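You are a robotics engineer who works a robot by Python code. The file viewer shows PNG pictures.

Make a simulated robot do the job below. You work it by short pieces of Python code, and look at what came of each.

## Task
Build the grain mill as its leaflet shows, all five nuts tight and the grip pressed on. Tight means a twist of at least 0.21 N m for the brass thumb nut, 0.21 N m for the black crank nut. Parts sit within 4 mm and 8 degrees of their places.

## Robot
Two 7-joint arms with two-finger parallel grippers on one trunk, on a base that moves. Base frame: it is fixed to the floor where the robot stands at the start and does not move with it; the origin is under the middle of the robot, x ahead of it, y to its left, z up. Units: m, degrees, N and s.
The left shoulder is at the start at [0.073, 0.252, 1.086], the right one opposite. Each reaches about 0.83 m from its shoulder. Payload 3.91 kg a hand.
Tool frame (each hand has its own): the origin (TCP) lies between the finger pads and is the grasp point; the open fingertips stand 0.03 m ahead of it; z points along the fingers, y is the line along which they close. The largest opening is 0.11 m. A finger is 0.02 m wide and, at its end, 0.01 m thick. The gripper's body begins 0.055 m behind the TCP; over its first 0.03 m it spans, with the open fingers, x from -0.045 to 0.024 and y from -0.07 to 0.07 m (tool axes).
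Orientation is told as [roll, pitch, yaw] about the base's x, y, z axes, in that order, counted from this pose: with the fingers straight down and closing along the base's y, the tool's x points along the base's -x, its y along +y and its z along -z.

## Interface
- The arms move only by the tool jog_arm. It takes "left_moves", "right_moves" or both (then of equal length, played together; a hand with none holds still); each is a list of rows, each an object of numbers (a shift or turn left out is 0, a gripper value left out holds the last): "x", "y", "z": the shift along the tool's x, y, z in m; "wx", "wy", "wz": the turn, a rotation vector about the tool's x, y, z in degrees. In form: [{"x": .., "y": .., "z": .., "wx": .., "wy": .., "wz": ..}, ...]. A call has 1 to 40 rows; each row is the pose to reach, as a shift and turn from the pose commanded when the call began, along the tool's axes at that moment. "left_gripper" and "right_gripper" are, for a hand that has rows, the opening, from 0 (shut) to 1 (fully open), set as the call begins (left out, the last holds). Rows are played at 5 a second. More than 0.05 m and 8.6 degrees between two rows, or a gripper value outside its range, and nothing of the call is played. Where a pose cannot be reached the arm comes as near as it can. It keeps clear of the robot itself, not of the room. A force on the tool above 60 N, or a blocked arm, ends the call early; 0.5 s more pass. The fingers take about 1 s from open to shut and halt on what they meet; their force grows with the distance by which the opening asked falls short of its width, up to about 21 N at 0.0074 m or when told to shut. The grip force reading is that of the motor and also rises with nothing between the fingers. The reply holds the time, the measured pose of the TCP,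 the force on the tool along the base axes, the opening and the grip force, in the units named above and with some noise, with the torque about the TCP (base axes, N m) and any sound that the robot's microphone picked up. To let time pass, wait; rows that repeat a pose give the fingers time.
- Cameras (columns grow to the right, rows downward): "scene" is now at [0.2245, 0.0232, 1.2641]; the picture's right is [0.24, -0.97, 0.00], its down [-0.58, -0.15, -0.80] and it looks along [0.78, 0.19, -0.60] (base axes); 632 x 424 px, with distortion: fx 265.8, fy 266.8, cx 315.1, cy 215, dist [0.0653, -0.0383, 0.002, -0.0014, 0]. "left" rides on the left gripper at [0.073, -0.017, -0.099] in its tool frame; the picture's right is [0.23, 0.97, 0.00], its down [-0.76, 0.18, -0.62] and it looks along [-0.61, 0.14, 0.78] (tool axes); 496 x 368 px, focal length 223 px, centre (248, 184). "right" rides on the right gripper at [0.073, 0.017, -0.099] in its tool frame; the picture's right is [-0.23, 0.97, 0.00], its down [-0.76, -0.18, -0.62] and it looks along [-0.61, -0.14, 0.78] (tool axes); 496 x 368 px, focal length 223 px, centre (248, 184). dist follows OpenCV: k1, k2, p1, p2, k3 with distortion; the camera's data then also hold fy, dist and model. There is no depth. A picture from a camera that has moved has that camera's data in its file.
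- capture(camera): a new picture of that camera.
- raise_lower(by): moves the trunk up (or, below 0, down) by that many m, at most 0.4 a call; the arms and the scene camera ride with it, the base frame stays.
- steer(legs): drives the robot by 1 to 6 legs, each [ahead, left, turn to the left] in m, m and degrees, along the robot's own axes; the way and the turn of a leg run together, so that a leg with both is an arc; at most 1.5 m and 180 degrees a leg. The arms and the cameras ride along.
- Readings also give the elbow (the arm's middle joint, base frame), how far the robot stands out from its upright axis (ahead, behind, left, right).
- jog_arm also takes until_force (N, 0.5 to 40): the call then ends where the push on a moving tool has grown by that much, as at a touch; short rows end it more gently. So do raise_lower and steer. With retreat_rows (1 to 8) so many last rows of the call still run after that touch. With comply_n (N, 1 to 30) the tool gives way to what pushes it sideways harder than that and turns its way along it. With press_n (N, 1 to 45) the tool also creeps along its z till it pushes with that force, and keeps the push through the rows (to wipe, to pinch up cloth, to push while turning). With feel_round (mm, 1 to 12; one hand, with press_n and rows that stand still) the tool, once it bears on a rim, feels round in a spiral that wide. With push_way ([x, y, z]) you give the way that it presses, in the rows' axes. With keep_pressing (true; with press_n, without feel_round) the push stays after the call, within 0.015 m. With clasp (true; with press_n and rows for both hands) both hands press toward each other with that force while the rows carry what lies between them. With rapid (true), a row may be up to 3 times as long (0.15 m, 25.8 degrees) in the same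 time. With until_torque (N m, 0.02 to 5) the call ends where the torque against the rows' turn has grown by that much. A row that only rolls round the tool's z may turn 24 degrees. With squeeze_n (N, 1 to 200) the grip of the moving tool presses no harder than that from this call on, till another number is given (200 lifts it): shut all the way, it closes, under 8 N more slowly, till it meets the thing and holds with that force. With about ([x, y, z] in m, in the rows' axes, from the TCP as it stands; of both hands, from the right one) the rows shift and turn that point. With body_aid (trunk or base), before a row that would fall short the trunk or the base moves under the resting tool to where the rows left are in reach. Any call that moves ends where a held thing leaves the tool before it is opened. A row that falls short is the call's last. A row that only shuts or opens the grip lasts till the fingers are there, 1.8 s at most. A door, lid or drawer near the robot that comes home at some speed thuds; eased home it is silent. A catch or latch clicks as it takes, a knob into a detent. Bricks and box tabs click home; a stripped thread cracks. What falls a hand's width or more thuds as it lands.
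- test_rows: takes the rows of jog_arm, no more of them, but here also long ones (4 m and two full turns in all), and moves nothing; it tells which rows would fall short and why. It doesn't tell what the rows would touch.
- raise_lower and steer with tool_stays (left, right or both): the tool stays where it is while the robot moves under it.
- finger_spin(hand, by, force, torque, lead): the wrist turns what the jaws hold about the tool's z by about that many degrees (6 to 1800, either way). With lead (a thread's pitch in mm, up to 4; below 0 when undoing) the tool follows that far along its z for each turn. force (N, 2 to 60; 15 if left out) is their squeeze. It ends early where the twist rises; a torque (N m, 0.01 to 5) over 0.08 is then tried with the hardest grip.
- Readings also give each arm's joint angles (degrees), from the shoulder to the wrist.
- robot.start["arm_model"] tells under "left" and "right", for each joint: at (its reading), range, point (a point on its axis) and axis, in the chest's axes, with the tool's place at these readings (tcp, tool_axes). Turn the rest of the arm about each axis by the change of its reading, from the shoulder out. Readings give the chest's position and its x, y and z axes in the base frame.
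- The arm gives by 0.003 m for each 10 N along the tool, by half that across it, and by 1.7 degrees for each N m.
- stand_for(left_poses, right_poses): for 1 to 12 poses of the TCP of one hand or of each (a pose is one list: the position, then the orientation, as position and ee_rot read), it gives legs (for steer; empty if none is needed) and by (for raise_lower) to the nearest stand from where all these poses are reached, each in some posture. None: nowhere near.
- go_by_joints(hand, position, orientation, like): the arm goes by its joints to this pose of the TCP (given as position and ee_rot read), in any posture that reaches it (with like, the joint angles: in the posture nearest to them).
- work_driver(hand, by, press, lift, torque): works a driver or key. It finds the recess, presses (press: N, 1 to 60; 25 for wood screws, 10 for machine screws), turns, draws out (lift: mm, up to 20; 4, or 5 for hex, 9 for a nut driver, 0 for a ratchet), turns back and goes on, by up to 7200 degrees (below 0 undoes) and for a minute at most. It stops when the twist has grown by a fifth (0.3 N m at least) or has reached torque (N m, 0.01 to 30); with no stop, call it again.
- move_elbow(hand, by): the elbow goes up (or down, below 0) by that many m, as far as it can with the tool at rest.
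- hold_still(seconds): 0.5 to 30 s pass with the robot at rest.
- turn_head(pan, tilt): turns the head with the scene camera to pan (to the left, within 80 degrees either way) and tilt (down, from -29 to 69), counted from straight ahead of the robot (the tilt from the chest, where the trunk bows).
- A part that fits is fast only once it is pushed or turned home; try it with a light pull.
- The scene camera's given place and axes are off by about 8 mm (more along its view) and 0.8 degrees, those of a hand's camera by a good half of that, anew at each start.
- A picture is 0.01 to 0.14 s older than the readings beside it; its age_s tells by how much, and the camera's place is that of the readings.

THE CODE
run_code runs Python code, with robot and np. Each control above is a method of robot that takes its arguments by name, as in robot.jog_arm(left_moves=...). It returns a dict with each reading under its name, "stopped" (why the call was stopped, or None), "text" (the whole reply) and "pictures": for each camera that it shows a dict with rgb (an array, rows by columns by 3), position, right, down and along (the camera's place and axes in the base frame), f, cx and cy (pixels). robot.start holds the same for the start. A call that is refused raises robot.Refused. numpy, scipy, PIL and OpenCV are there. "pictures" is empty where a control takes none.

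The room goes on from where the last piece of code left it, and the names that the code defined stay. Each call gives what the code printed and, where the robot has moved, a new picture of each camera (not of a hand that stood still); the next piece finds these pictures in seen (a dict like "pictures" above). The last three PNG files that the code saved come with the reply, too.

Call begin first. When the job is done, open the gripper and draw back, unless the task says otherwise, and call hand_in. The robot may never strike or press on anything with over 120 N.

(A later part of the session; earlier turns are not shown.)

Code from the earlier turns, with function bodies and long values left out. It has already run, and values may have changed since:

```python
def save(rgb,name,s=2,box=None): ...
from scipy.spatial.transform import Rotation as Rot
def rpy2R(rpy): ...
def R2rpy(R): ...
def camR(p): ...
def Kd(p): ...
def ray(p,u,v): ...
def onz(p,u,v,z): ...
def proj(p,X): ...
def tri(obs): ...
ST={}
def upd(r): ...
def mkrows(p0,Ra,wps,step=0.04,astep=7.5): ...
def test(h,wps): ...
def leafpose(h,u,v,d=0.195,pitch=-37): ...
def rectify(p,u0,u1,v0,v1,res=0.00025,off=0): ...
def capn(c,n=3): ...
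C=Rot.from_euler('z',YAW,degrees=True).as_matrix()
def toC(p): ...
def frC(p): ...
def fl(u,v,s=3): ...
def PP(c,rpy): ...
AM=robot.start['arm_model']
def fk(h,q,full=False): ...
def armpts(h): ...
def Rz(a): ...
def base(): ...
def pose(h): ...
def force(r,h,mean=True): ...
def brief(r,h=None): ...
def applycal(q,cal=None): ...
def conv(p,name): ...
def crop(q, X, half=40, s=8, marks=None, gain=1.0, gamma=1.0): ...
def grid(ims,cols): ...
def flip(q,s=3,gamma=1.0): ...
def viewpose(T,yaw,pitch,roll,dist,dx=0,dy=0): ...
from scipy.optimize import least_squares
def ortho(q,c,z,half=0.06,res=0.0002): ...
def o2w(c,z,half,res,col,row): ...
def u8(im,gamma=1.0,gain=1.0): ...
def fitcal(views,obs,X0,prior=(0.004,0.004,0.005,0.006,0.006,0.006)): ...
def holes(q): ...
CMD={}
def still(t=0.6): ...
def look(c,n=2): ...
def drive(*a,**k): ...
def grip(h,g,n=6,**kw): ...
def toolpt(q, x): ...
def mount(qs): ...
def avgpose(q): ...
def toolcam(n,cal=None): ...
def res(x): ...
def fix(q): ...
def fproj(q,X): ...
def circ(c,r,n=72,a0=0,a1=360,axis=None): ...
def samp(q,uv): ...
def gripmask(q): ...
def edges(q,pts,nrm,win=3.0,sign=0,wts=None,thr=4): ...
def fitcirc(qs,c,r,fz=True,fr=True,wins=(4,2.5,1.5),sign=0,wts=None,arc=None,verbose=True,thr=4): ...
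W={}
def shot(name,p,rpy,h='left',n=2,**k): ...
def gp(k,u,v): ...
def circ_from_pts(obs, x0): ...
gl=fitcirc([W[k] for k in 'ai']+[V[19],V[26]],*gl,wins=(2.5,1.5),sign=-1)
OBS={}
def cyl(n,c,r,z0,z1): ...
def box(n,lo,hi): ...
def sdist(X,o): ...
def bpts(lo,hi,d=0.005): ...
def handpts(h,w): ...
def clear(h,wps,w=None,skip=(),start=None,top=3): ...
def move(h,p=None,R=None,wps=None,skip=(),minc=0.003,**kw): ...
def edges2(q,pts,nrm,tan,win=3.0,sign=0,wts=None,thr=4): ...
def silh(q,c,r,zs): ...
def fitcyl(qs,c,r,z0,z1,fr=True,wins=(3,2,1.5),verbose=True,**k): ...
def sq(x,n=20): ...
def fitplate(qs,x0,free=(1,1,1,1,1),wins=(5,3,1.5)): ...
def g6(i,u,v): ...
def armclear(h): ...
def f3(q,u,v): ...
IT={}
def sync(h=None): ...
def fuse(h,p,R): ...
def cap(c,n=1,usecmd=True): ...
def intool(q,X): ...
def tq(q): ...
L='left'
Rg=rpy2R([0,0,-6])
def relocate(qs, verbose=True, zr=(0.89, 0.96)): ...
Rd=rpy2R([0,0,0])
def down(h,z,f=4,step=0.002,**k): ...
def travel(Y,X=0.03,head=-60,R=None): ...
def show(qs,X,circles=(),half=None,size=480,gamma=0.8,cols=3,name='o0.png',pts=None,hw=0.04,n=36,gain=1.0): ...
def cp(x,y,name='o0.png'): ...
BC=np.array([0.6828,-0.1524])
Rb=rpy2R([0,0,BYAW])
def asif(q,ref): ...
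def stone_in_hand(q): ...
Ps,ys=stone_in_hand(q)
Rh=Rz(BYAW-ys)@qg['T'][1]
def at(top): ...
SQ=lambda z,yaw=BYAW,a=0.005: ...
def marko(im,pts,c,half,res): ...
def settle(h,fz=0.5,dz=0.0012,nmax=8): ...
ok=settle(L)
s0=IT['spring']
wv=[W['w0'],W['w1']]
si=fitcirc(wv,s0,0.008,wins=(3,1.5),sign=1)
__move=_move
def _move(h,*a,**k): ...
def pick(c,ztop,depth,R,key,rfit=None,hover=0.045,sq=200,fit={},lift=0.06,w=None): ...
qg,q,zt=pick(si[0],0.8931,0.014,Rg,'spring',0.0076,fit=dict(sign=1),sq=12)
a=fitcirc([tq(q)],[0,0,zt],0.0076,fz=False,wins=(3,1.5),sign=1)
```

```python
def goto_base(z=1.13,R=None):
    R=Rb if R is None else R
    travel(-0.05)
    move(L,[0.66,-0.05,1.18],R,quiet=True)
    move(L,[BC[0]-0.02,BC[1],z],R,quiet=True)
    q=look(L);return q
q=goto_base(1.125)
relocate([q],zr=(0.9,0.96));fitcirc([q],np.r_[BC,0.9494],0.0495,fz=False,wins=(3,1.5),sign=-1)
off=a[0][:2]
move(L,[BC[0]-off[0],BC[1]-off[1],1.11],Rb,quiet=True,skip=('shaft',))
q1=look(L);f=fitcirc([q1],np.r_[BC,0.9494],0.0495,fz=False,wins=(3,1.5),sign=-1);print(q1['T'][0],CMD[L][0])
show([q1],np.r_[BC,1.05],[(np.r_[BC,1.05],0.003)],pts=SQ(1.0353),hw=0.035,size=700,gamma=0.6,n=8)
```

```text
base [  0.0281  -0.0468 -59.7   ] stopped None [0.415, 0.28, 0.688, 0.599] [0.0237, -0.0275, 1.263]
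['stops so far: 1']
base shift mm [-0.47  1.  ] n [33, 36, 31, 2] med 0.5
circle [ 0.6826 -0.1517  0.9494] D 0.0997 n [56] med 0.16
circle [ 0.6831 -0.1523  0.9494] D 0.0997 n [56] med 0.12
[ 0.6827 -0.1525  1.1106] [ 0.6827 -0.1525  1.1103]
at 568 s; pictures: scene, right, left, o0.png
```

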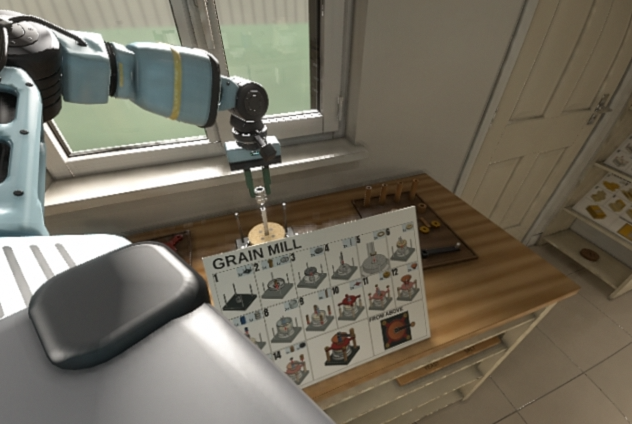

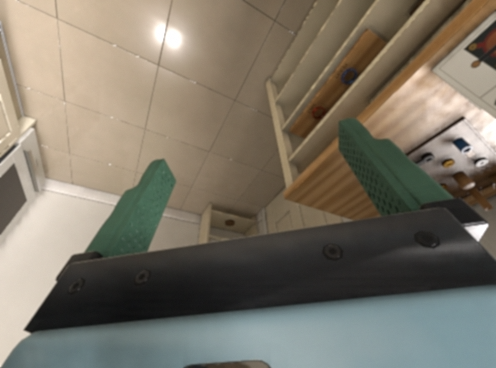

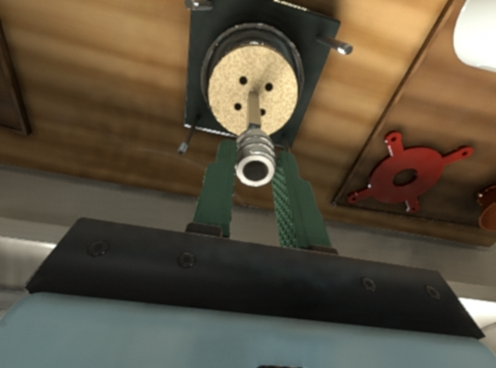

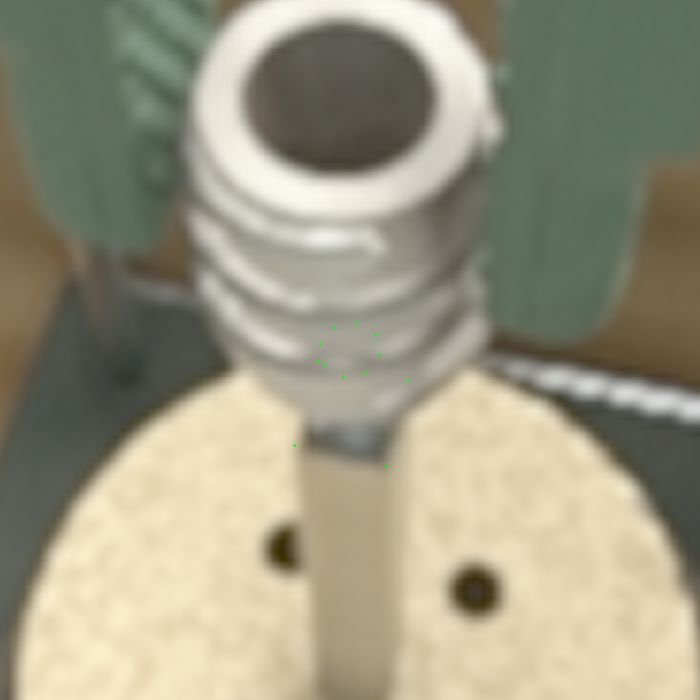

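```python
move(L,CMD[L][0]+[0.0003,-0.0003,-0.005],quiet=True,skip='all')
r=down(L,1.07,3,step=0.0015)
if not r['stopped']: r=down(L,0.997,4,step=0.003)
q2=look(L);save(flip(q2,2,0.8),'o0.png',1)
```

```text
left p [ 0.6826 -0.1533  1.0696] rot [ 0.1 -0.  -0.5] F [0.3 0.5 0.7] M [-0.01 -0.01  0.  ] w 0.0259 gf 12.1 elb [0.56 0.1  1.38] q [-32 121  15  90 116 -64  68]
  left joints allow a turn about the tool's z of: [240.0, -120.0] | stops so far: 1
left p [ 0.6843 -0.1533  0.9991] rot [ 0.1 -0.  -0.5] F [-0.4  0.4 -0.1] M [0.   0.02 0.01] w 0.0259 gf 12.3 elb [0.57 0.08 1.36] q [-43 122  17  89 115 -55  69]
STOPPED: stopped in row 25 (left hand): the force on the tool changed by as much as was asked; the commanded pose now lies on the row's line, as far along as the tool got
  left joints allow a turn about the tool's z of: [240.0, -130.0] | stops so far: 1 | stopped in row 25 (left hand): the force on the tool changed by as much as was asked; the commanded pose now lies on the row's line, as far along as the tool got
contact at TCP z 0.999 F [0.4 0.  0.4]
at 581 s; pictures: scene, left, o0.png
```

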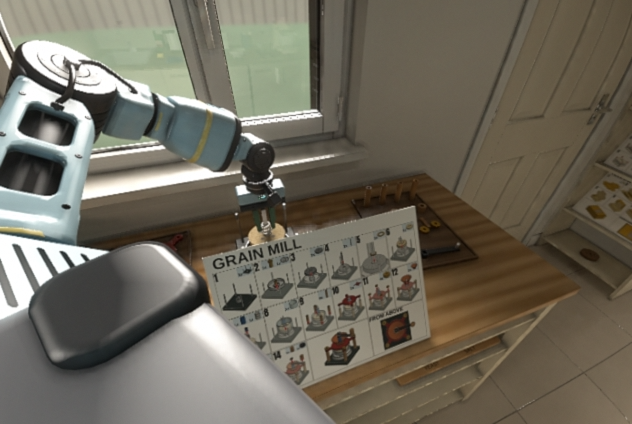

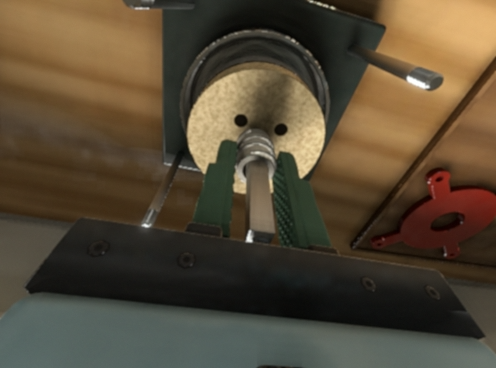

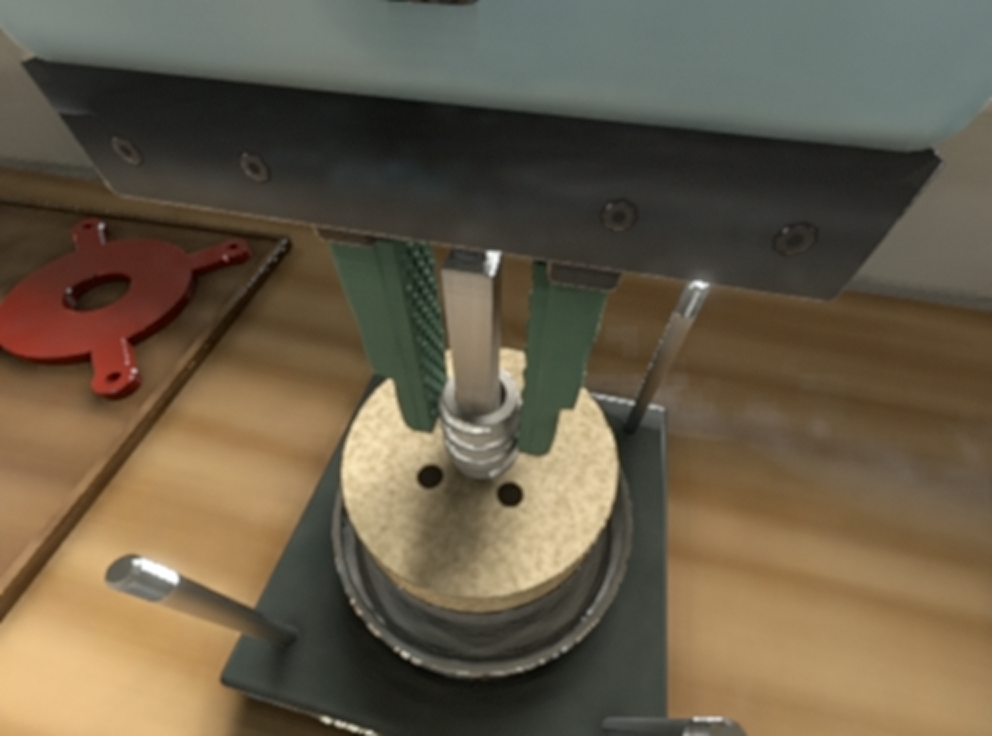

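```python
grip(L,0.45,n=4)
move(L,[BC[0],BC[1],1.10],Rb,skip='all',quiet=True,step=0.02)
cyl('worm',BC,0.014,0.94,0.985)
travel(-0.74,X=0.025,R=Rd)
s0=IT['blue']
move(L,[0.60,-0.58,1.12],Rd,quiet=True);print(armclear(L),ST['left_joint angles'],toC(ST['left_elbow']))
shot('w0',[s0[0],s0[1]-0.01,1.02],[0,0,0],n=2);print(armclear(L),ST['left_joint angles'],toC(ST['left_elbow']))
shot('w1',[s0[0]+0.005,s0[1]-0.02,0.975],[0,0,60],n=2);print(armclear(L),ST['left_joint angles'],toC(ST['left_elbow']))
wv=[W['w0'],W['w1']]
si=fitcirc(wv,s0,0.0078,wins=(3,1.5),sign=1,wts=(0,0,1))
show(wv,si[0]-[0,0,0.015],[si,(si[0],0.0115),(np.r_[si[0][:2],0.8575],0.0115)],hw=0.035,size=700,gamma=0.6,n=24)
```

```text
base [  0.0245  -0.7392 -59.4   ] stopped None [0.464, 0.28, 0.595, 0.598] [0.1757, -0.7039, 1.2611]
['stops so far: 1']
[0.206, 0.224, 0.172] [52.8, 132.6, -63.0, 122.5, 110.6, -68.1, 52.7] [ 0.4004 -0.364   1.4121]
[0.207, 0.223, 0.071] [53.9, 135.2, -87.1, 129.2, 97.2, -49.2, 51.9] [ 0.3891 -0.3529  1.408 ]
[0.188, 0.196, 0.05] [50.3, 127.5, -90.4, 126.9, 90.6, -43.1, 118.4] [ 0.4291 -0.3662  1.3887]
circle [ 0.5541 -0.5107  0.892 ] D 0.0151 n [60, 60] med 0.11
at 598 s; pictures: scene, right, left, o0.png
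```

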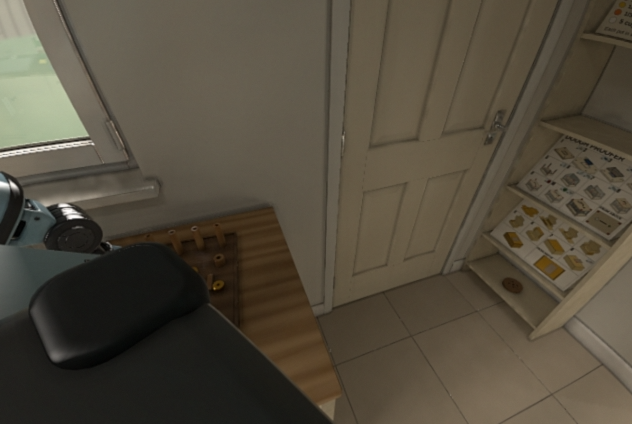

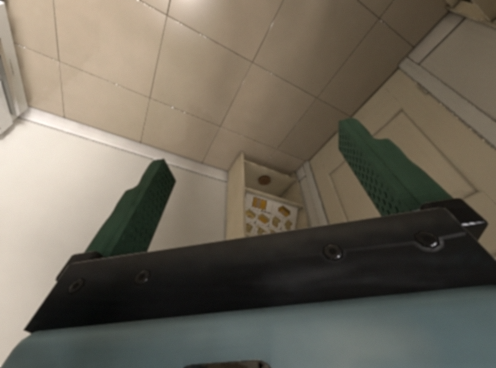

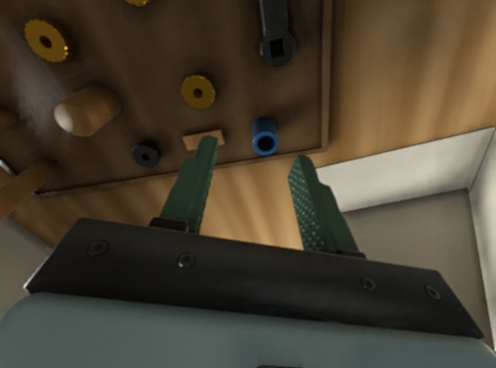

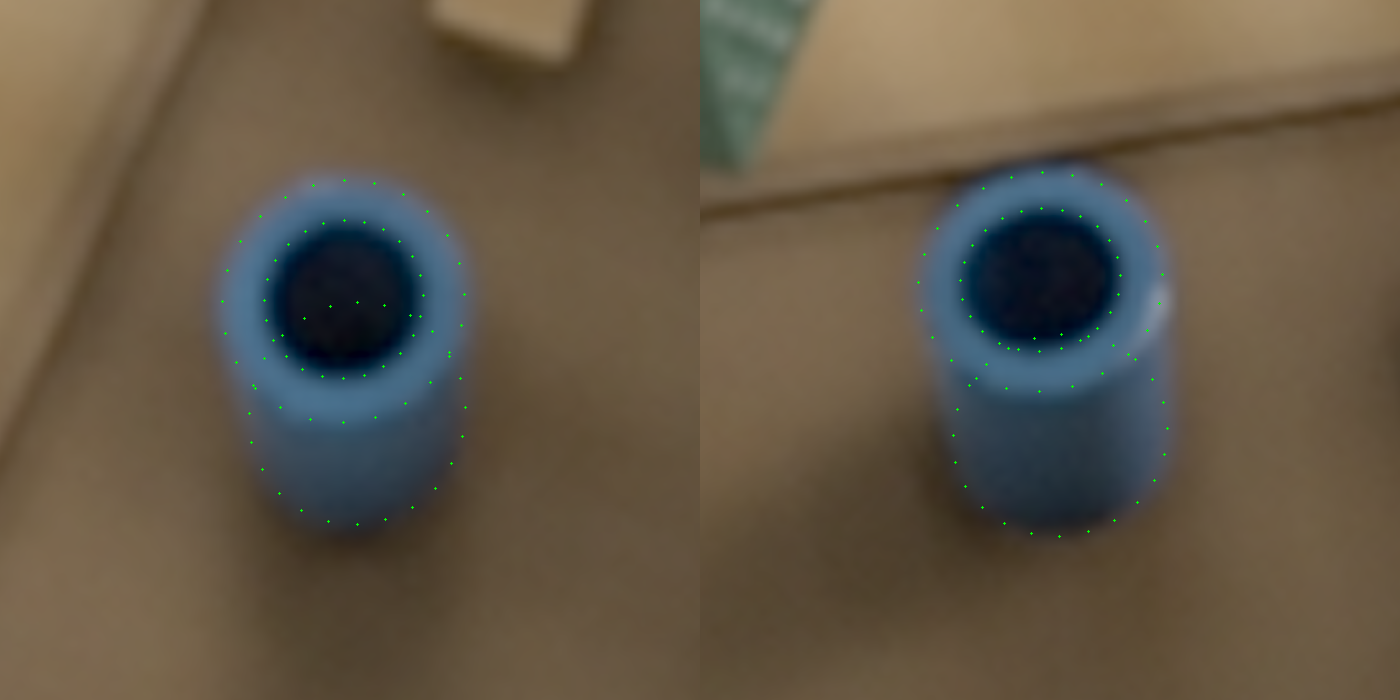

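```python
move(L,[s0[0]+0.005,s0[1]-0.02,0.99],Rg,quiet=True)
r=upd(robot.move_elbow(hand=L,by=0.08));brief(r,L);print(armclear(L))
def predict(h,p,R):
    # least change of the joints that reaches the pose; clearance of the links from the leaflet's top edge
    Rc=C.T@np.array(ST['chest axes']).T;pc=toC(ST['chest position']);q0=np.array(ST[h+'_joint angles'])
    def rs(q):
        a,b=fk(h,q);return np.r_[(pc+Rc@a-p)*1e4,Rot.from_matrix((Rc@b).T@R).as_rotvec()*2e3,(q-q0)*0.01]
    rg=np.array(AM[h]['range']);q=least_squares(rs,np.clip(q0,rg[:,0]+0.1,rg[:,1]-0.1),bounds=(rg[:,0],rg[:,1])).x
    pts=pc+fk(h,q,True)[2]@Rc.T;edge=np.array([[0.478,y,1.118] for y in np.linspace(-0.447,-0.012,60)]);out=[]
    for A,B_,r_ in((pts[1],pts[3],0.065),(pts[3],pts[3],0.08),(pts[3],pts[5],0.068)):
        Ln=A+np.linspace(0,1,20)[:,None]*(B_-A);out.append(round(float(np.linalg.norm(Ln[:,None]-edge,axis=2).min()-r_),3))
    return out,np.round(q),np.round(pts[3],2)
print(predict(L,np.r_[si[0][:2],0.908],Rg))
for yaw in(0,-45,-90):
    R=Rz(yaw)@rpy2R([0,18,0]);print(yaw,predict(L,np.r_[si[0][:2],0.885]-R@[0,0,0.021],R),clear(L,[(np.r_[si[0][:2],0.885]-R@[0,0,0.021],R)],skip=('blue',)))
```

```text
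left p [ 0.5612 -0.5312  0.9894] rot [ 0.1 -0.2 -6.3] F [ 0.2  0.9 -0.8] M [-0.02 -0.02  0.05] w 0.0501 gf 0.1 elb [ 0.47 -0.48  1.47] q [ 11 134 -74 128 116 -17  38]
  stops so far: 1
[0.227, 0.273, 0.065]
([0.184, 0.201, 0.024], array([ 13., 120., -81., 122.,  84., -14.,  64.]), array([ 0.5 , -0.46,  1.4 ]))
0 ([0.163, 0.171, 0.061], array([ 17., 114., -78., 108., 131., -37.,  25.]), array([ 0.51, -0.45,  1.37])) [('counter', 0.0144), ('crank', 0.015), ('n1', 0.0262)]
-45 ([0.169, 0.18, 0.073], array([  5., 115., -65., 114., 106., -38.,  10.]), array([ 0.52, -0.47,  1.37])) [('counter', 0.0144), ('crank', 0.0177), ('leaflet', 0.0242)]
-90 ([0.181, 0.197, 0.069], array([ -6., 118., -59., 123.,  73., -34.,   2.]), array([ 0.53, -0.5 ,  1.38])) [('leaflet', 0.0113), ('blockA', 0.0131), ('counter', 0.0144)]
at 602 s; pictures: scene, left
```

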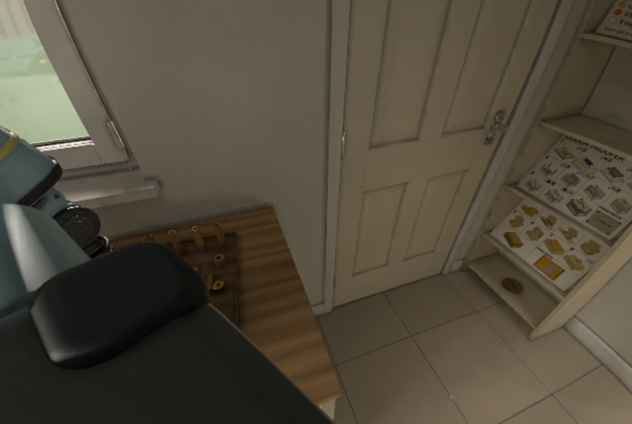

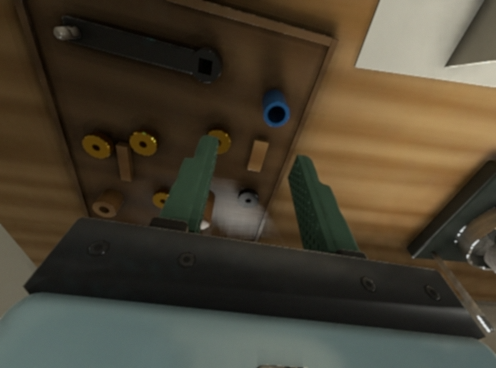

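```python
Rt=Rz(-20)@rpy2R([0,18,0]);Pc=np.array([0,0,0.021]);c=si[0].copy()
move(L,np.r_[c[:2],0.935]-Rt@Pc,Rt,quiet=True);print(armclear(L))
q=look(L);f=fitcirc([q],c,0.0076,fz=False,wins=(2.5,1.5),sign=1,wts=(0,0,1));c[:2]=0.4*c[:2]+0.6*f[0][:2]
pg=np.r_[c[:2],0.881]-Rt@Pc;print(predict(L,pg,Rt))
move(L,pg+[0,0,0.025],Rt,quiet=True,skip=('blue',));print(armclear(L))
r=down(L,pg[2],3,step=0.003);assert not r['stopped'];print(armclear(L))
r=grip(L,0.0,squeeze_n=12);brief(r,L);qg=look(L);OBS.pop('blue')
move(L,CMD[L][0]+[0,0,0.06],skip='all',step=0.012,quiet=True);q=look(L)
a=fitcirc([asif(q,qg)],c,0.0076,fz=False,wins=(2.5,1.5),sign=1,wts=(0,0,1))
show([qg,asif(q,qg)],c-[0,0,0.015],[a,(a[0]-[0,0,0.0345],0.0118)],hw=0.035,size=600,gamma=0.6,n=24)
```

```text
[0.189, 0.208, 0.082]
circle [ 0.555  -0.5104  0.892 ] D 0.0153 n [60] med 0.12
([0.159, 0.167, 0.065], array([ 15., 113., -74., 109., 118., -39.,  19.]), array([ 0.52, -0.45,  1.36]))
[0.173, 0.186, 0.072]
left p [ 0.5593 -0.5141  0.9012] rot [ -0.3  17.9 -20.2] F [0.4 0.3 0.4] M [0.03 0.   0.02] w 0.0501 gf 0.0 elb [ 0.52 -0.45  1.36] q [ 15 113 -74 110 118 -39  19]
  left joints allow a turn about the tool's z of: [190.0, -180.0] | stops so far: 1
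[0.159, 0.166, 0.064]
left p [ 0.5598 -0.5121  0.9012] rot [ -0.3  17.9 -20.2] F [ 0.1 -0.1  0. ] M [ 0.01 -0.   -0.04] w 0.0208 gf 12.3 elb [ 0.52 -0.45  1.36] q [ 15 113 -74 110 118 -39  19]
  left joints allow a turn about the tool's z of: [190.0, -180.0] | stops so far: 1
circle [ 0.5552 -0.5103  0.892 ] D 0.0155 n [45] med 0.16
at 612 s; pictures: scene, left, o0.png
```

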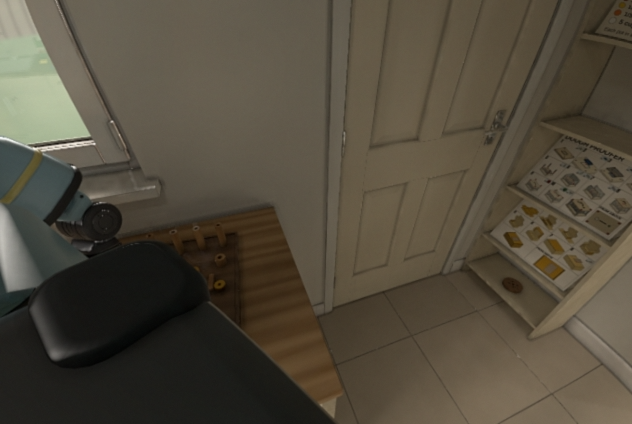

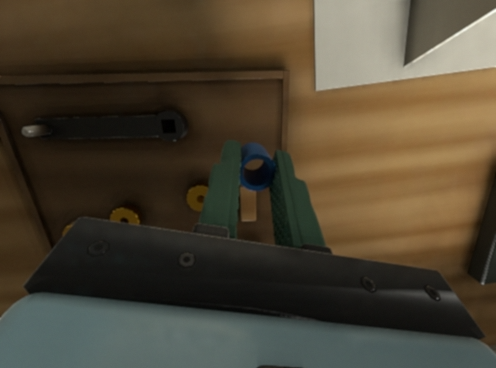

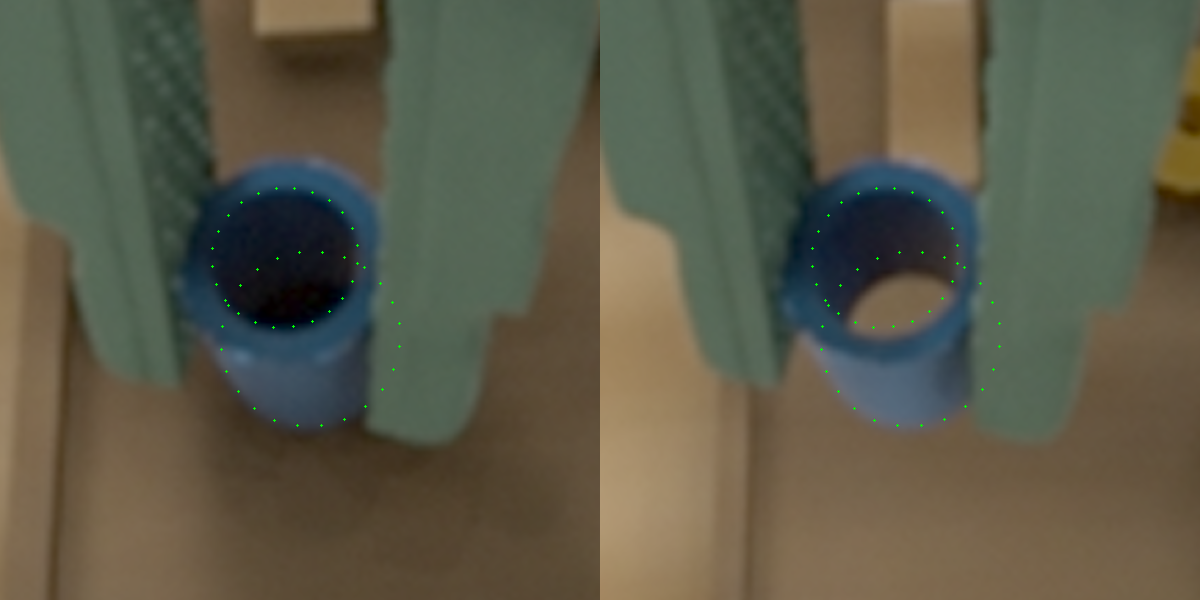

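```python
Ps=intool(qg,a[0]-[0,0,0.0345]);Rh=Rz(20)@qg['T'][1];print(Ps,R2rpy(Rh))
move(L,[0.62,-0.56,1.12],Rt,quiet=True,step=0.03)
r=upd(robot.move_elbow(hand=L,by=-0.07));brief(r,L)
q=goto_base(1.13,Rh);brief(ST|{'text':''},L)
move(L,at([BC[0],BC[1],1.058]),Rh,quiet=True,skip=('shaft',))
q1=look(L);f=fitcirc([q1],np.r_[BC,0.9494],0.0495,fz=False,wins=(3,1.5),sign=-1);print(q1['T'][0],CMD[L][0])
show([q,q1],np.r_[BC,1.05],[(np.r_[BC,1.05],0.003)],pts=SQ(1.0353),hw=0.035,size=700,gamma=0.6,n=8)
```

```text
[-0.0082  0.0004  0.0431] [-0.1578 17.923  -0.1122]
left p [ 0.619  -0.5611  1.1193] rot [  0.4  18.2 -20.1] F [-0.4 -0.4  0.2] M [ 0.    0.02 -0.01] w 0.0208 gf 12.0 elb [ 0.45 -0.39  1.4 ] q [ 46 123 -59 106 119 -87  24]
  stops so far: 1
base [  0.0323  -0.0544 -59.2   ] stopped None [0.414, 0.28, 0.72, 0.598] [0.0324, -0.0313, 1.2613]
['stops so far: 1']
left p [ 0.6621 -0.1522  1.1297] rot [-0.3 17.9 -0.2] F [ 0.1 -0.  -0.1] M [ 0.01 -0.    0.03] w 0.0208 gf 12.7 elb [0.55 0.1  1.39] q [-30 123  17  82 137 -80  57]
  
circle [ 0.6836 -0.1516  0.9494] D 0.0999 n [39] med 0.14
[ 0.6887 -0.1525  1.1021] [ 0.6885 -0.1526  1.1019]
at 627 s; pictures: scene, right, left, o0.png
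```

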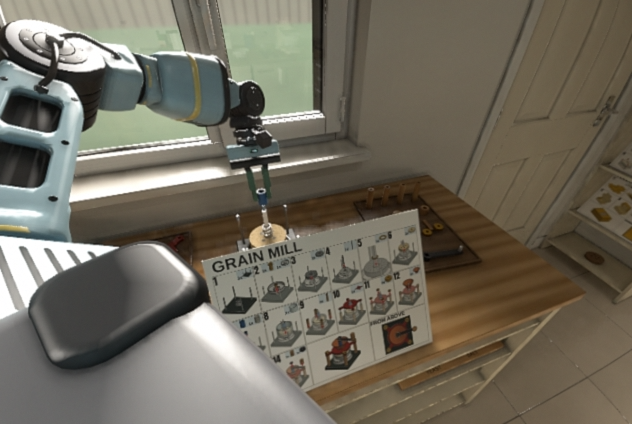

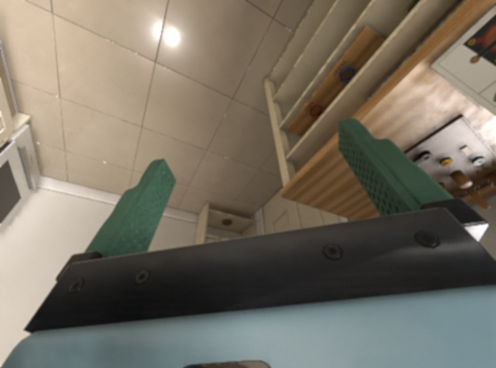

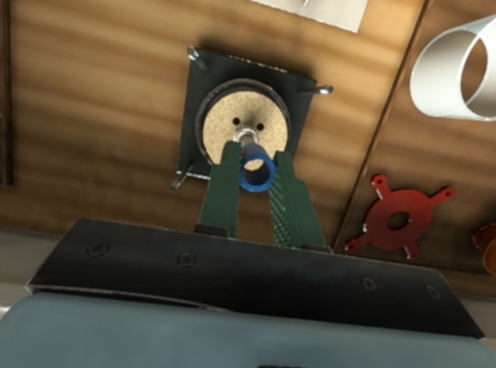

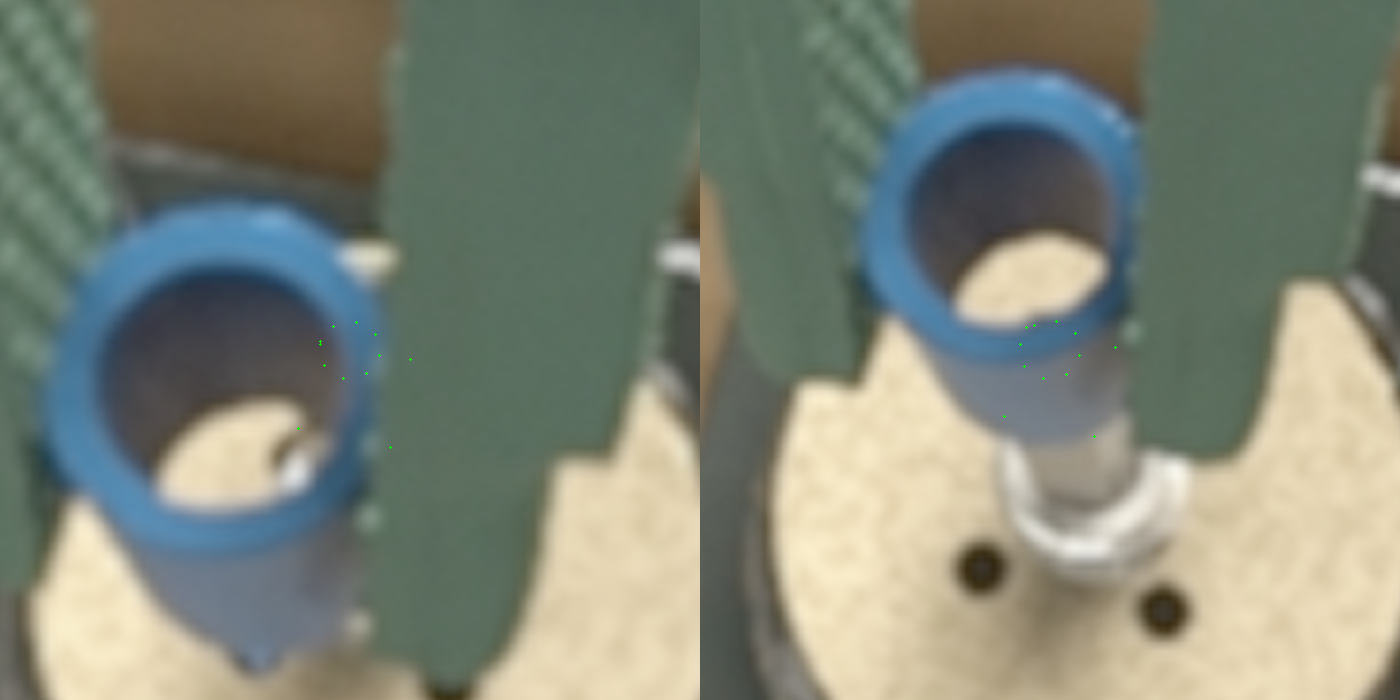

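```python
move(L,at([BC[0]+0.0004,BC[1]+0.0003,1.054]),Rh,quiet=True,skip='all')
r=down(L,at([0,0,1.02])[2],3,step=0.0015)
if not r['stopped']: r=down(L,at([0,0,0.978])[2],4,step=0.002)
print('sleeve bottom',pose(L)[0]+Rh@Ps)
q2=look(L);save(flip(q2,2,0.8),'o0.png',1)
```

```text
left p [ 0.6889 -0.1541  1.0759] rot [-0.3 17.9 -0.2] F [-0.8  0.7  1.2] M [0.03 0.01 0.02] w 0.0208 gf 12.5 elb [0.57 0.07 1.37] q [-41 124  20  75 138 -77  52]
STOPPED: stopped in row 16 (left hand): the force on the tool changed by as much as was asked; the commanded pose now lies on the row's line, as far along as the tool got
  left joints allow a turn about the tool's z of: [230.0, -130.0] | stops so far: 1 | stopped in row 16 (left hand): the force on the tool changed by as much as was asked; the commanded pose now lies on the row's line, as far along as the tool got
contact at TCP z 1.0757 F [-0.1  0.7  0.6]
sleeve bottom [ 0.6834 -0.1538  1.0323]
at 632 s; pictures: scene, left, o0.png
```

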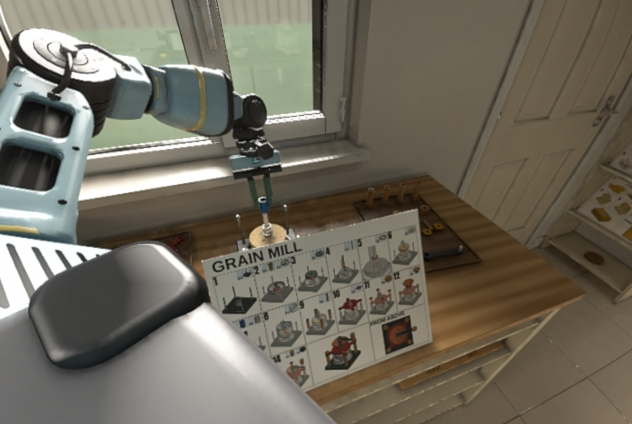

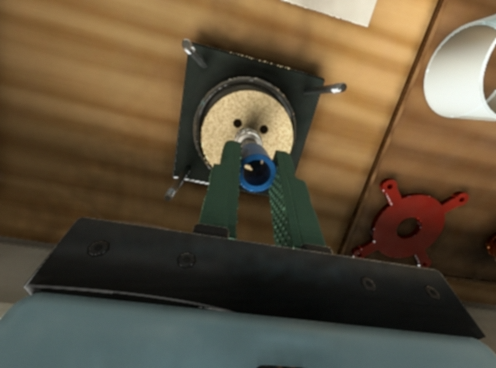

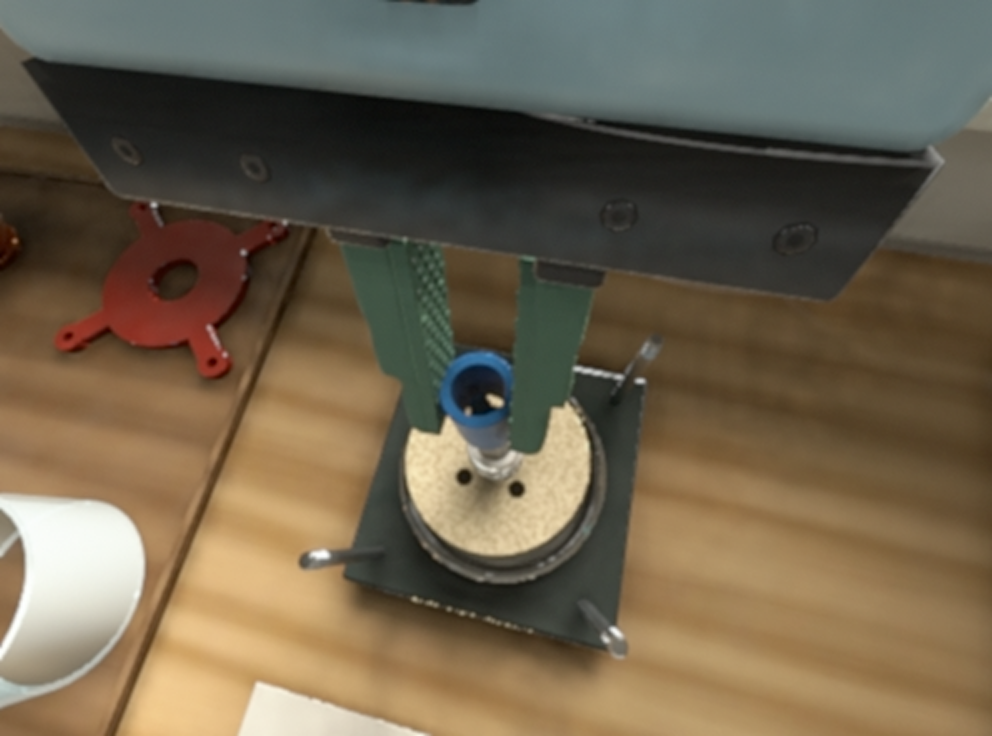

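```python
move(L,CMD[L][0]+[-0.0002,0.0008,0.003],quiet=True,skip='all')
r=down(L,at([0,0,1.02])[2],3,step=0.0015)
if not r['stopped']: r=down(L,at([0,0,0.978])[2],4,step=0.002)
print('sleeve bottom',pose(L)[0]+Rh@Ps)
q2=look(L);show([q2],np.r_[BC,1.02],hw=0.04,size=700,gamma=0.7)
```

```text
left p [ 0.6886 -0.1523  1.0644] rot [-0.3 17.9 -0.2] F [-0.3 -0.7 -1.4] M [-0.03 -0.    0.02] w 0.0208 gf 11.7 elb [0.57 0.07 1.36] q [-43 123  20  75 138 -75  51]
  left joints allow a turn about the tool's z of: [230.0, -130.0] | stops so far: 1
left p [ 0.6891 -0.1537  1.0273] rot [-0.3 17.9 -0.2] F [ 0.8  0.7 -0.3] M [ 0.02 -0.01 -0.04] w 0.0208 gf 12.5 elb [0.57 0.06 1.35] q [-48 123  21  74 138 -71  50]
STOPPED: stopped in row 22 (left hand): the force on the tool changed by as much as was asked; the commanded pose now lies on the row's line, as far along as the tool got
  left joints allow a turn about the tool's z of: [230.0, -130.0] | stops so far: 1 | stopped in row 22 (left hand): the force on the tool changed by as much as was asked; the commanded pose now lies on the row's line, as far along as the tool got
contact at TCP z 1.0271 F [-0.   0.4  0.6]
sleeve bottom [ 0.6835 -0.1534  0.9837]
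at 642 s; pictures: scene, left, o0.png
```

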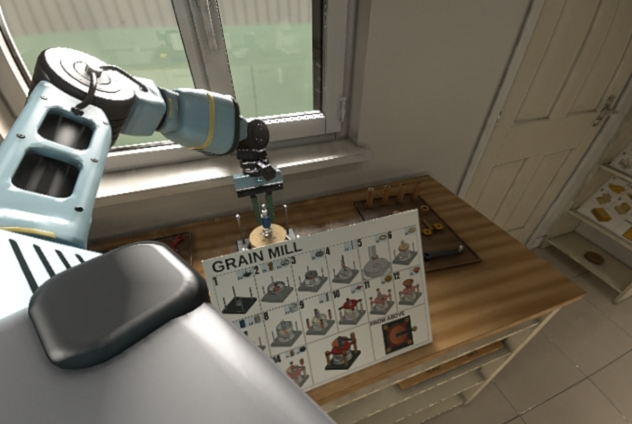

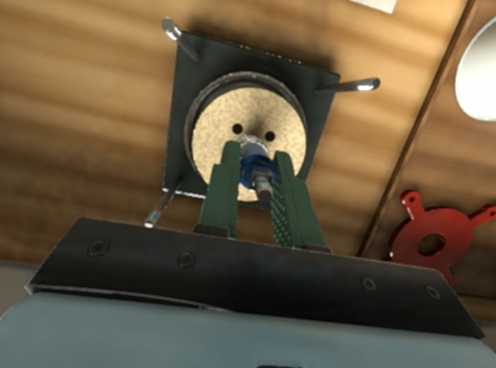

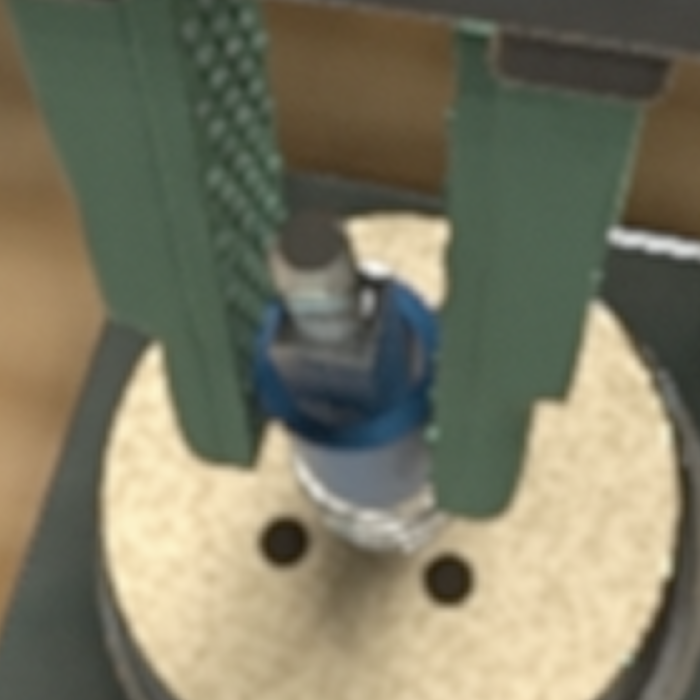

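```python
grip(L,0.42,n=4)
move(L,CMD[L][0]+[0,0,0.08],skip='all',quiet=True,step=0.02)
cyl('sleeve',BC,0.0115,0.98,1.02)
tc=toolcam('left');tc['cx']=247.5;tc['cy']=183.5
def onx(u,v,x):
    o,w=ray(tc,*f3(None,u,v)[1:]);return o+w*(x-o[0])/w[0]
for n,(u,v) in dict(railBL=(176,290),railBR=(1245,447),railTL=(33,92),railTR=(1415,243),blueL=(45,85),blueR=(1400,222),blueR2=(1487,130)).items(): print(n,onx(u,v,0.024))
move(L,wps=[([0.66,-0.05,1.13],Rd),([0.56,0.14,1.06],Rd)],quiet=True)
ga=look(L,3)
gb=shot('gb',[0.545,0.16,1.04],[0,0,-85],n=3)
g1=fitcirc([ga,gb],gl[0],0.0614,wins=(2.5,1.5),sign=-1,arc=(-100,100))
g2=fitcirc([ga,gb],gl[0],0.058,wins=(2,1.5),sign=1,arc=(-180,180))
show([ga,gb],g1[0]-[0,0,0.03],[g1,g2,(np.r_[g1[0][:2],0.8575],g1[1])],hw=0.09,size=740,gamma=0.9,n=24)
```

```text
railBL [ 0.024   0.0528 -0.0564]
railBR [ 0.024  -0.0537 -0.0566]
railTL [ 0.024   0.0529 -0.0747]
railTR [ 0.024  -0.054  -0.0745]
blueL [ 0.024   0.0511 -0.0753]
blueR [ 0.024  -0.0523 -0.0756]
blueR2 [ 0.024  -0.053  -0.0809]
circle [0.5405 0.1408 0.9356] D 0.1231 n [60, 46] med 0.08
circle [0.5403 0.1409 0.9362] D 0.114 n [59, 55] med 0.13
at 651 s; pictures: scene, left, o0.png
```

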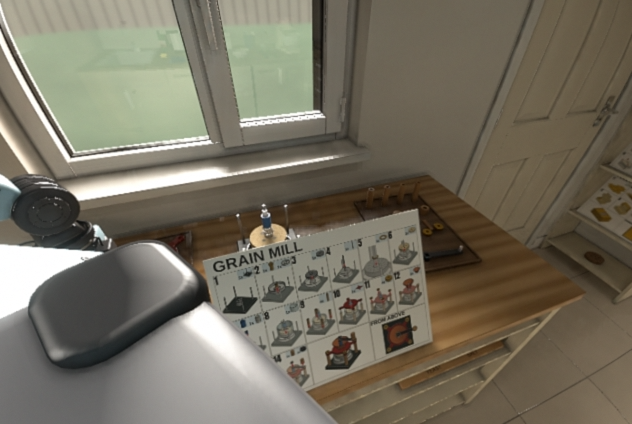

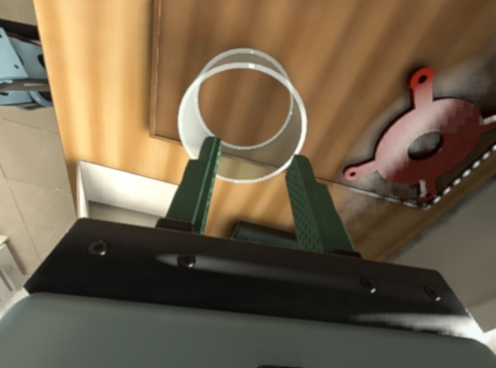

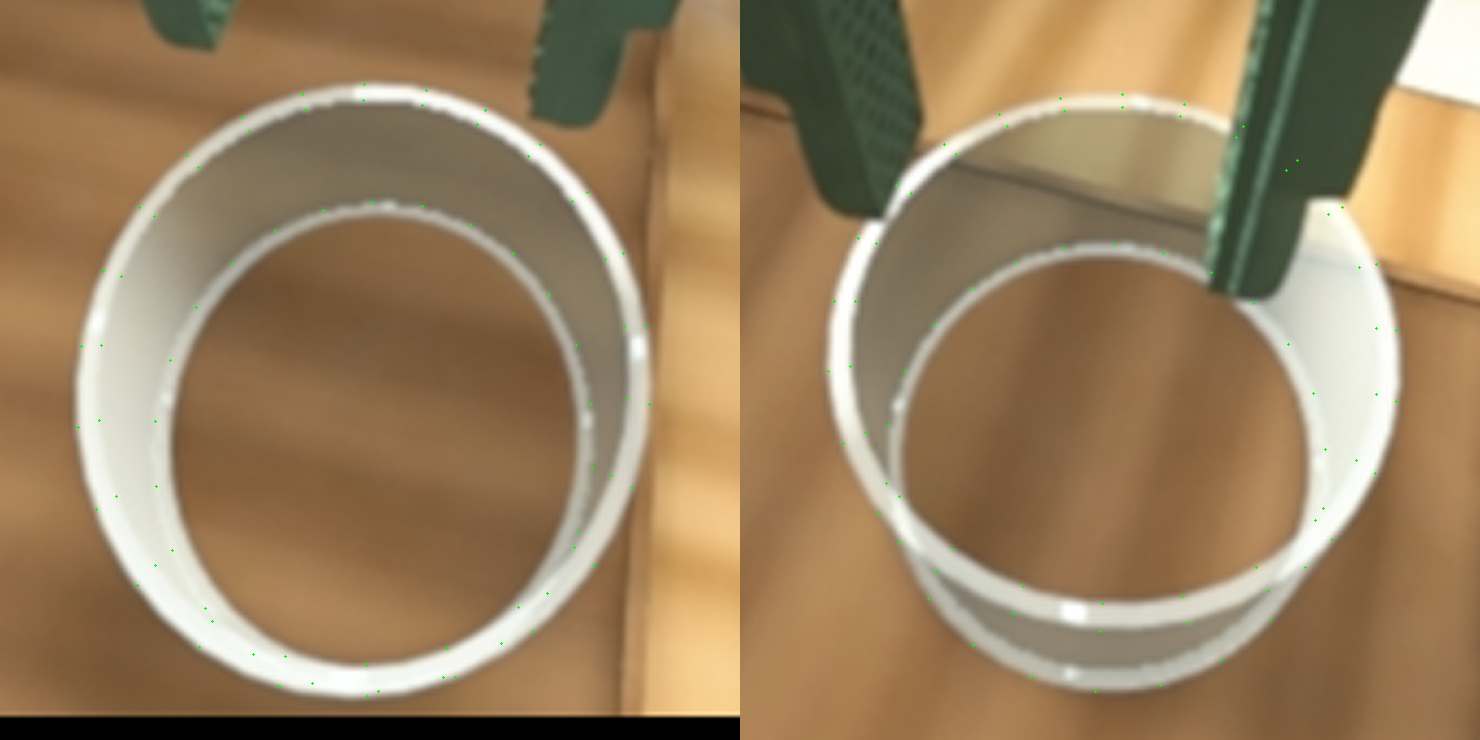

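```python
gc=(g1[0]+g2[0])/2;rm=0.0592
grip(L,0.2,n=4)
move(L,[gc[0],gc[1]+rm,1.0],Rd,quiet=True)
move(L,[gc[0],gc[1]+rm,0.975],Rd,quiet=True);q=look(L)
f=fitcirc([q],gc,0.057,fz=False,wins=(2,1.5),sign=1)
gc[:2]=0.5*(gc[:2]+f[0][:2])
move(L,[gc[0],gc[1]+rm,0.970],Rd,quiet=True,skip=('glass',))
r=down(L,0.9358-0.015+0.03,3);assert not r['stopped']
r=grip(L,0.0,squeeze_n=200);brief(r,L);qg=look(L);OBS.pop('glass')
move(L,CMD[L][0]+[0,0,0.02],skip='all',step=0.005,quiet=True);r=still(1.0);brief(r,L);q=look(L)
show([qg,asif(q,qg)],gc-[0,0,0.03],[(gc,0.0612),(np.r_[gc[:2],0.8575],0.0612)],hw=0.1,size=740,gamma=0.9,n=36)
```

```text
circle [0.5405 0.1407 0.9359] D 0.1143 n [53] med 0.14
left p [0.5417 0.199  0.9501] rot [ 0.1  0.2 -0.1] F [ 0.8 -0.2  0.6] M [-0.03 -0.02 -0.01] w 0.0218 gf 0.0 elb [0.43 0.32 1.4 ] q [ 46 129 -98 127  87 -33  56]
  left joints allow a turn about the tool's z of: [230.0, -110.0] | stops so far: 1
left p [0.5414 0.1992 0.9502] rot [-0.1 -0.3 -0.1] F [ 0.   0.2 -0.2] M [0.01 0.01 0.03] w 0.0042 gf 20.6 elb [0.43 0.32 1.4 ] q [ 46 129 -99 128  86 -32  57]
  left joints allow a turn about the tool's z of: [230.0, -110.0] | stops so far: 1
left p [0.5398 0.1988 0.9701] rot [ 0.  -0.2 -0.1] F [-0.2  0.2 -1.6] M [ 0.1  -0.01  0.05] w 0.0042 gf 21.0 elb [0.41 0.32 1.41] q [ 47 132 -96 129  90 -35  54]
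  stops so far: 1
at 665 s; pictures: scene, left, o0.png
```

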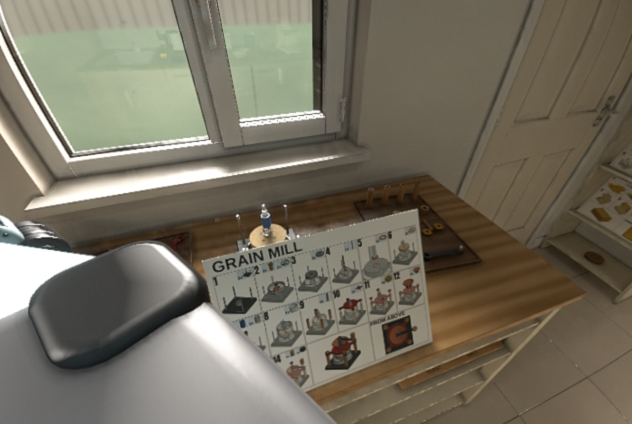

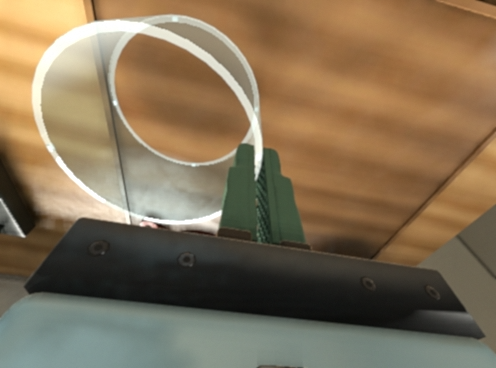

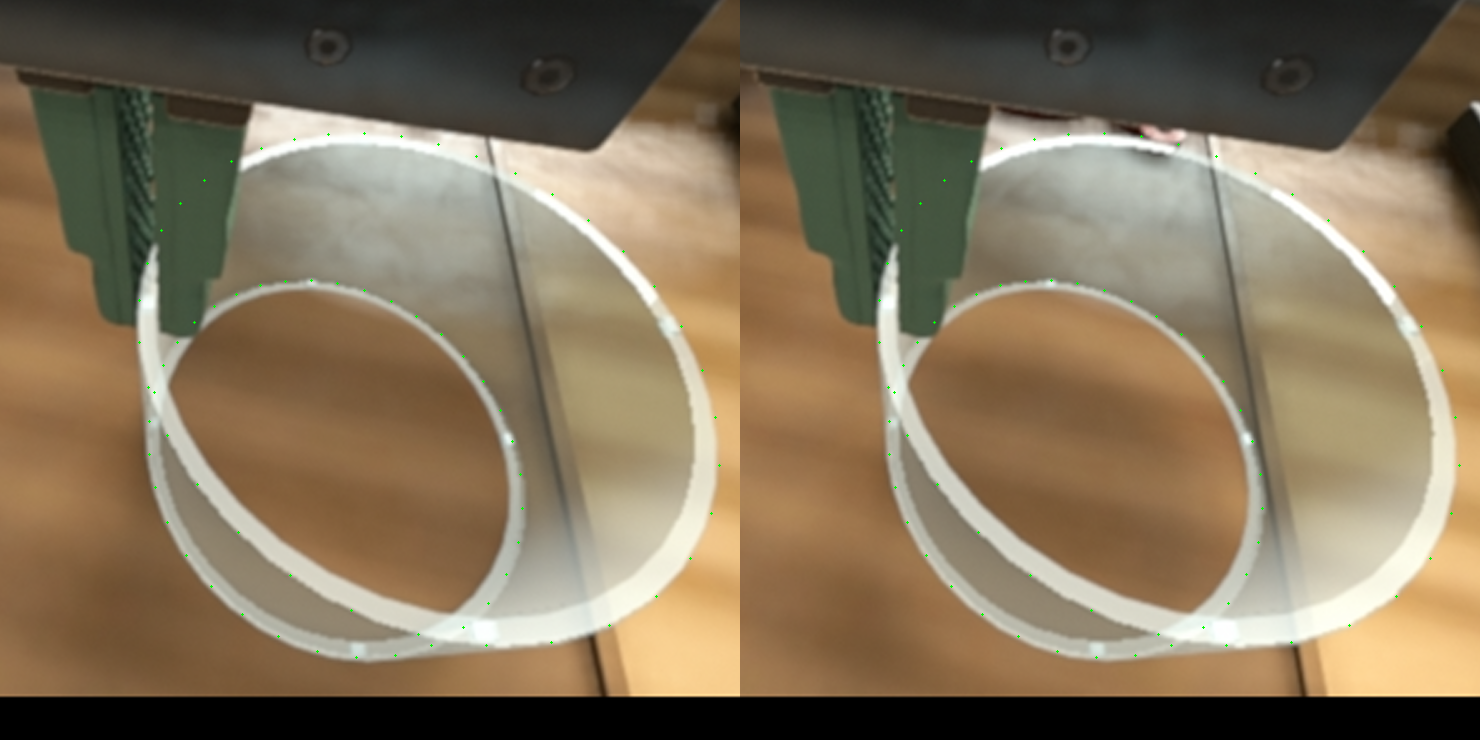

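```python
t=asif(q,qg)
ft=fitcirc([t],gc,0.0615,fr=False,wins=(2.5,1.5),sign=-1);fbm=fitcirc([t],np.r_[gc[:2],0.8575],0.0573,fz=False,wins=(2.5,1.5),sign=1)
Ps=intool(qg,fbm[0]);Rh=Rd;print(Ps,intool(qg,ft[0]))
move(L,wps=[([0.54,0.2,1.06],Rd),([0.66,0.15,1.175],Rd),(at([BC[0],BC[1],1.08]),Rd)],step=0.025);print(armclear(L))
q1=look(L);f=fitcirc([q1],np.r_[BC,0.9494],0.0497,fz=False,wins=(3,1.5),sign=-1)
move(L,at([BC[0],BC[1],0.957]),Rd,step=0.01,quiet=True,skip=('shaft','sleeve'))
q2=look(L);f=fitcirc([q2],np.r_[BC,0.9494],0.0497,fz=False,wins=(3,1.5),sign=-1)
show([q1,q2],np.r_[BC,0.96],[(np.r_[BC,0.9494],0.0497),(np.r_[BC,0.8996],0.0655)],hw=0.09,size=740,gamma=0.8)
```

```text
circle [0.541  0.1406 0.9345] D 0.123 n [50] med 0.19
circle [0.5402 0.141  0.8575] D 0.1145 n [57] med 0.11
[ 0.0003 -0.0587  0.0932] [-0.0006 -0.0591  0.0162]
left p [ 0.6838 -0.0924  1.1719] rot [-0.1  0.  -0.1] F [-0.2  1.  -2.1] M [0.06 0.01 0.02] w 0.0042 gf 21.5 elb [0.52 0.16 1.44] q [ -5 124  -3  96 124 -73  62]
  left joints allow a turn about the tool's z of: [240.0, -130.0] | stops so far: 1
[0.204, 0.285, 0.242]
circle [ 0.6831 -0.1517  0.9494] D 0.0995 n [55] med 0.17
circle [ 0.6828 -0.1519  0.9494] D 0.0988 n [50] med 0.14
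at 674 s; pictures: scene, left, o0.png
```

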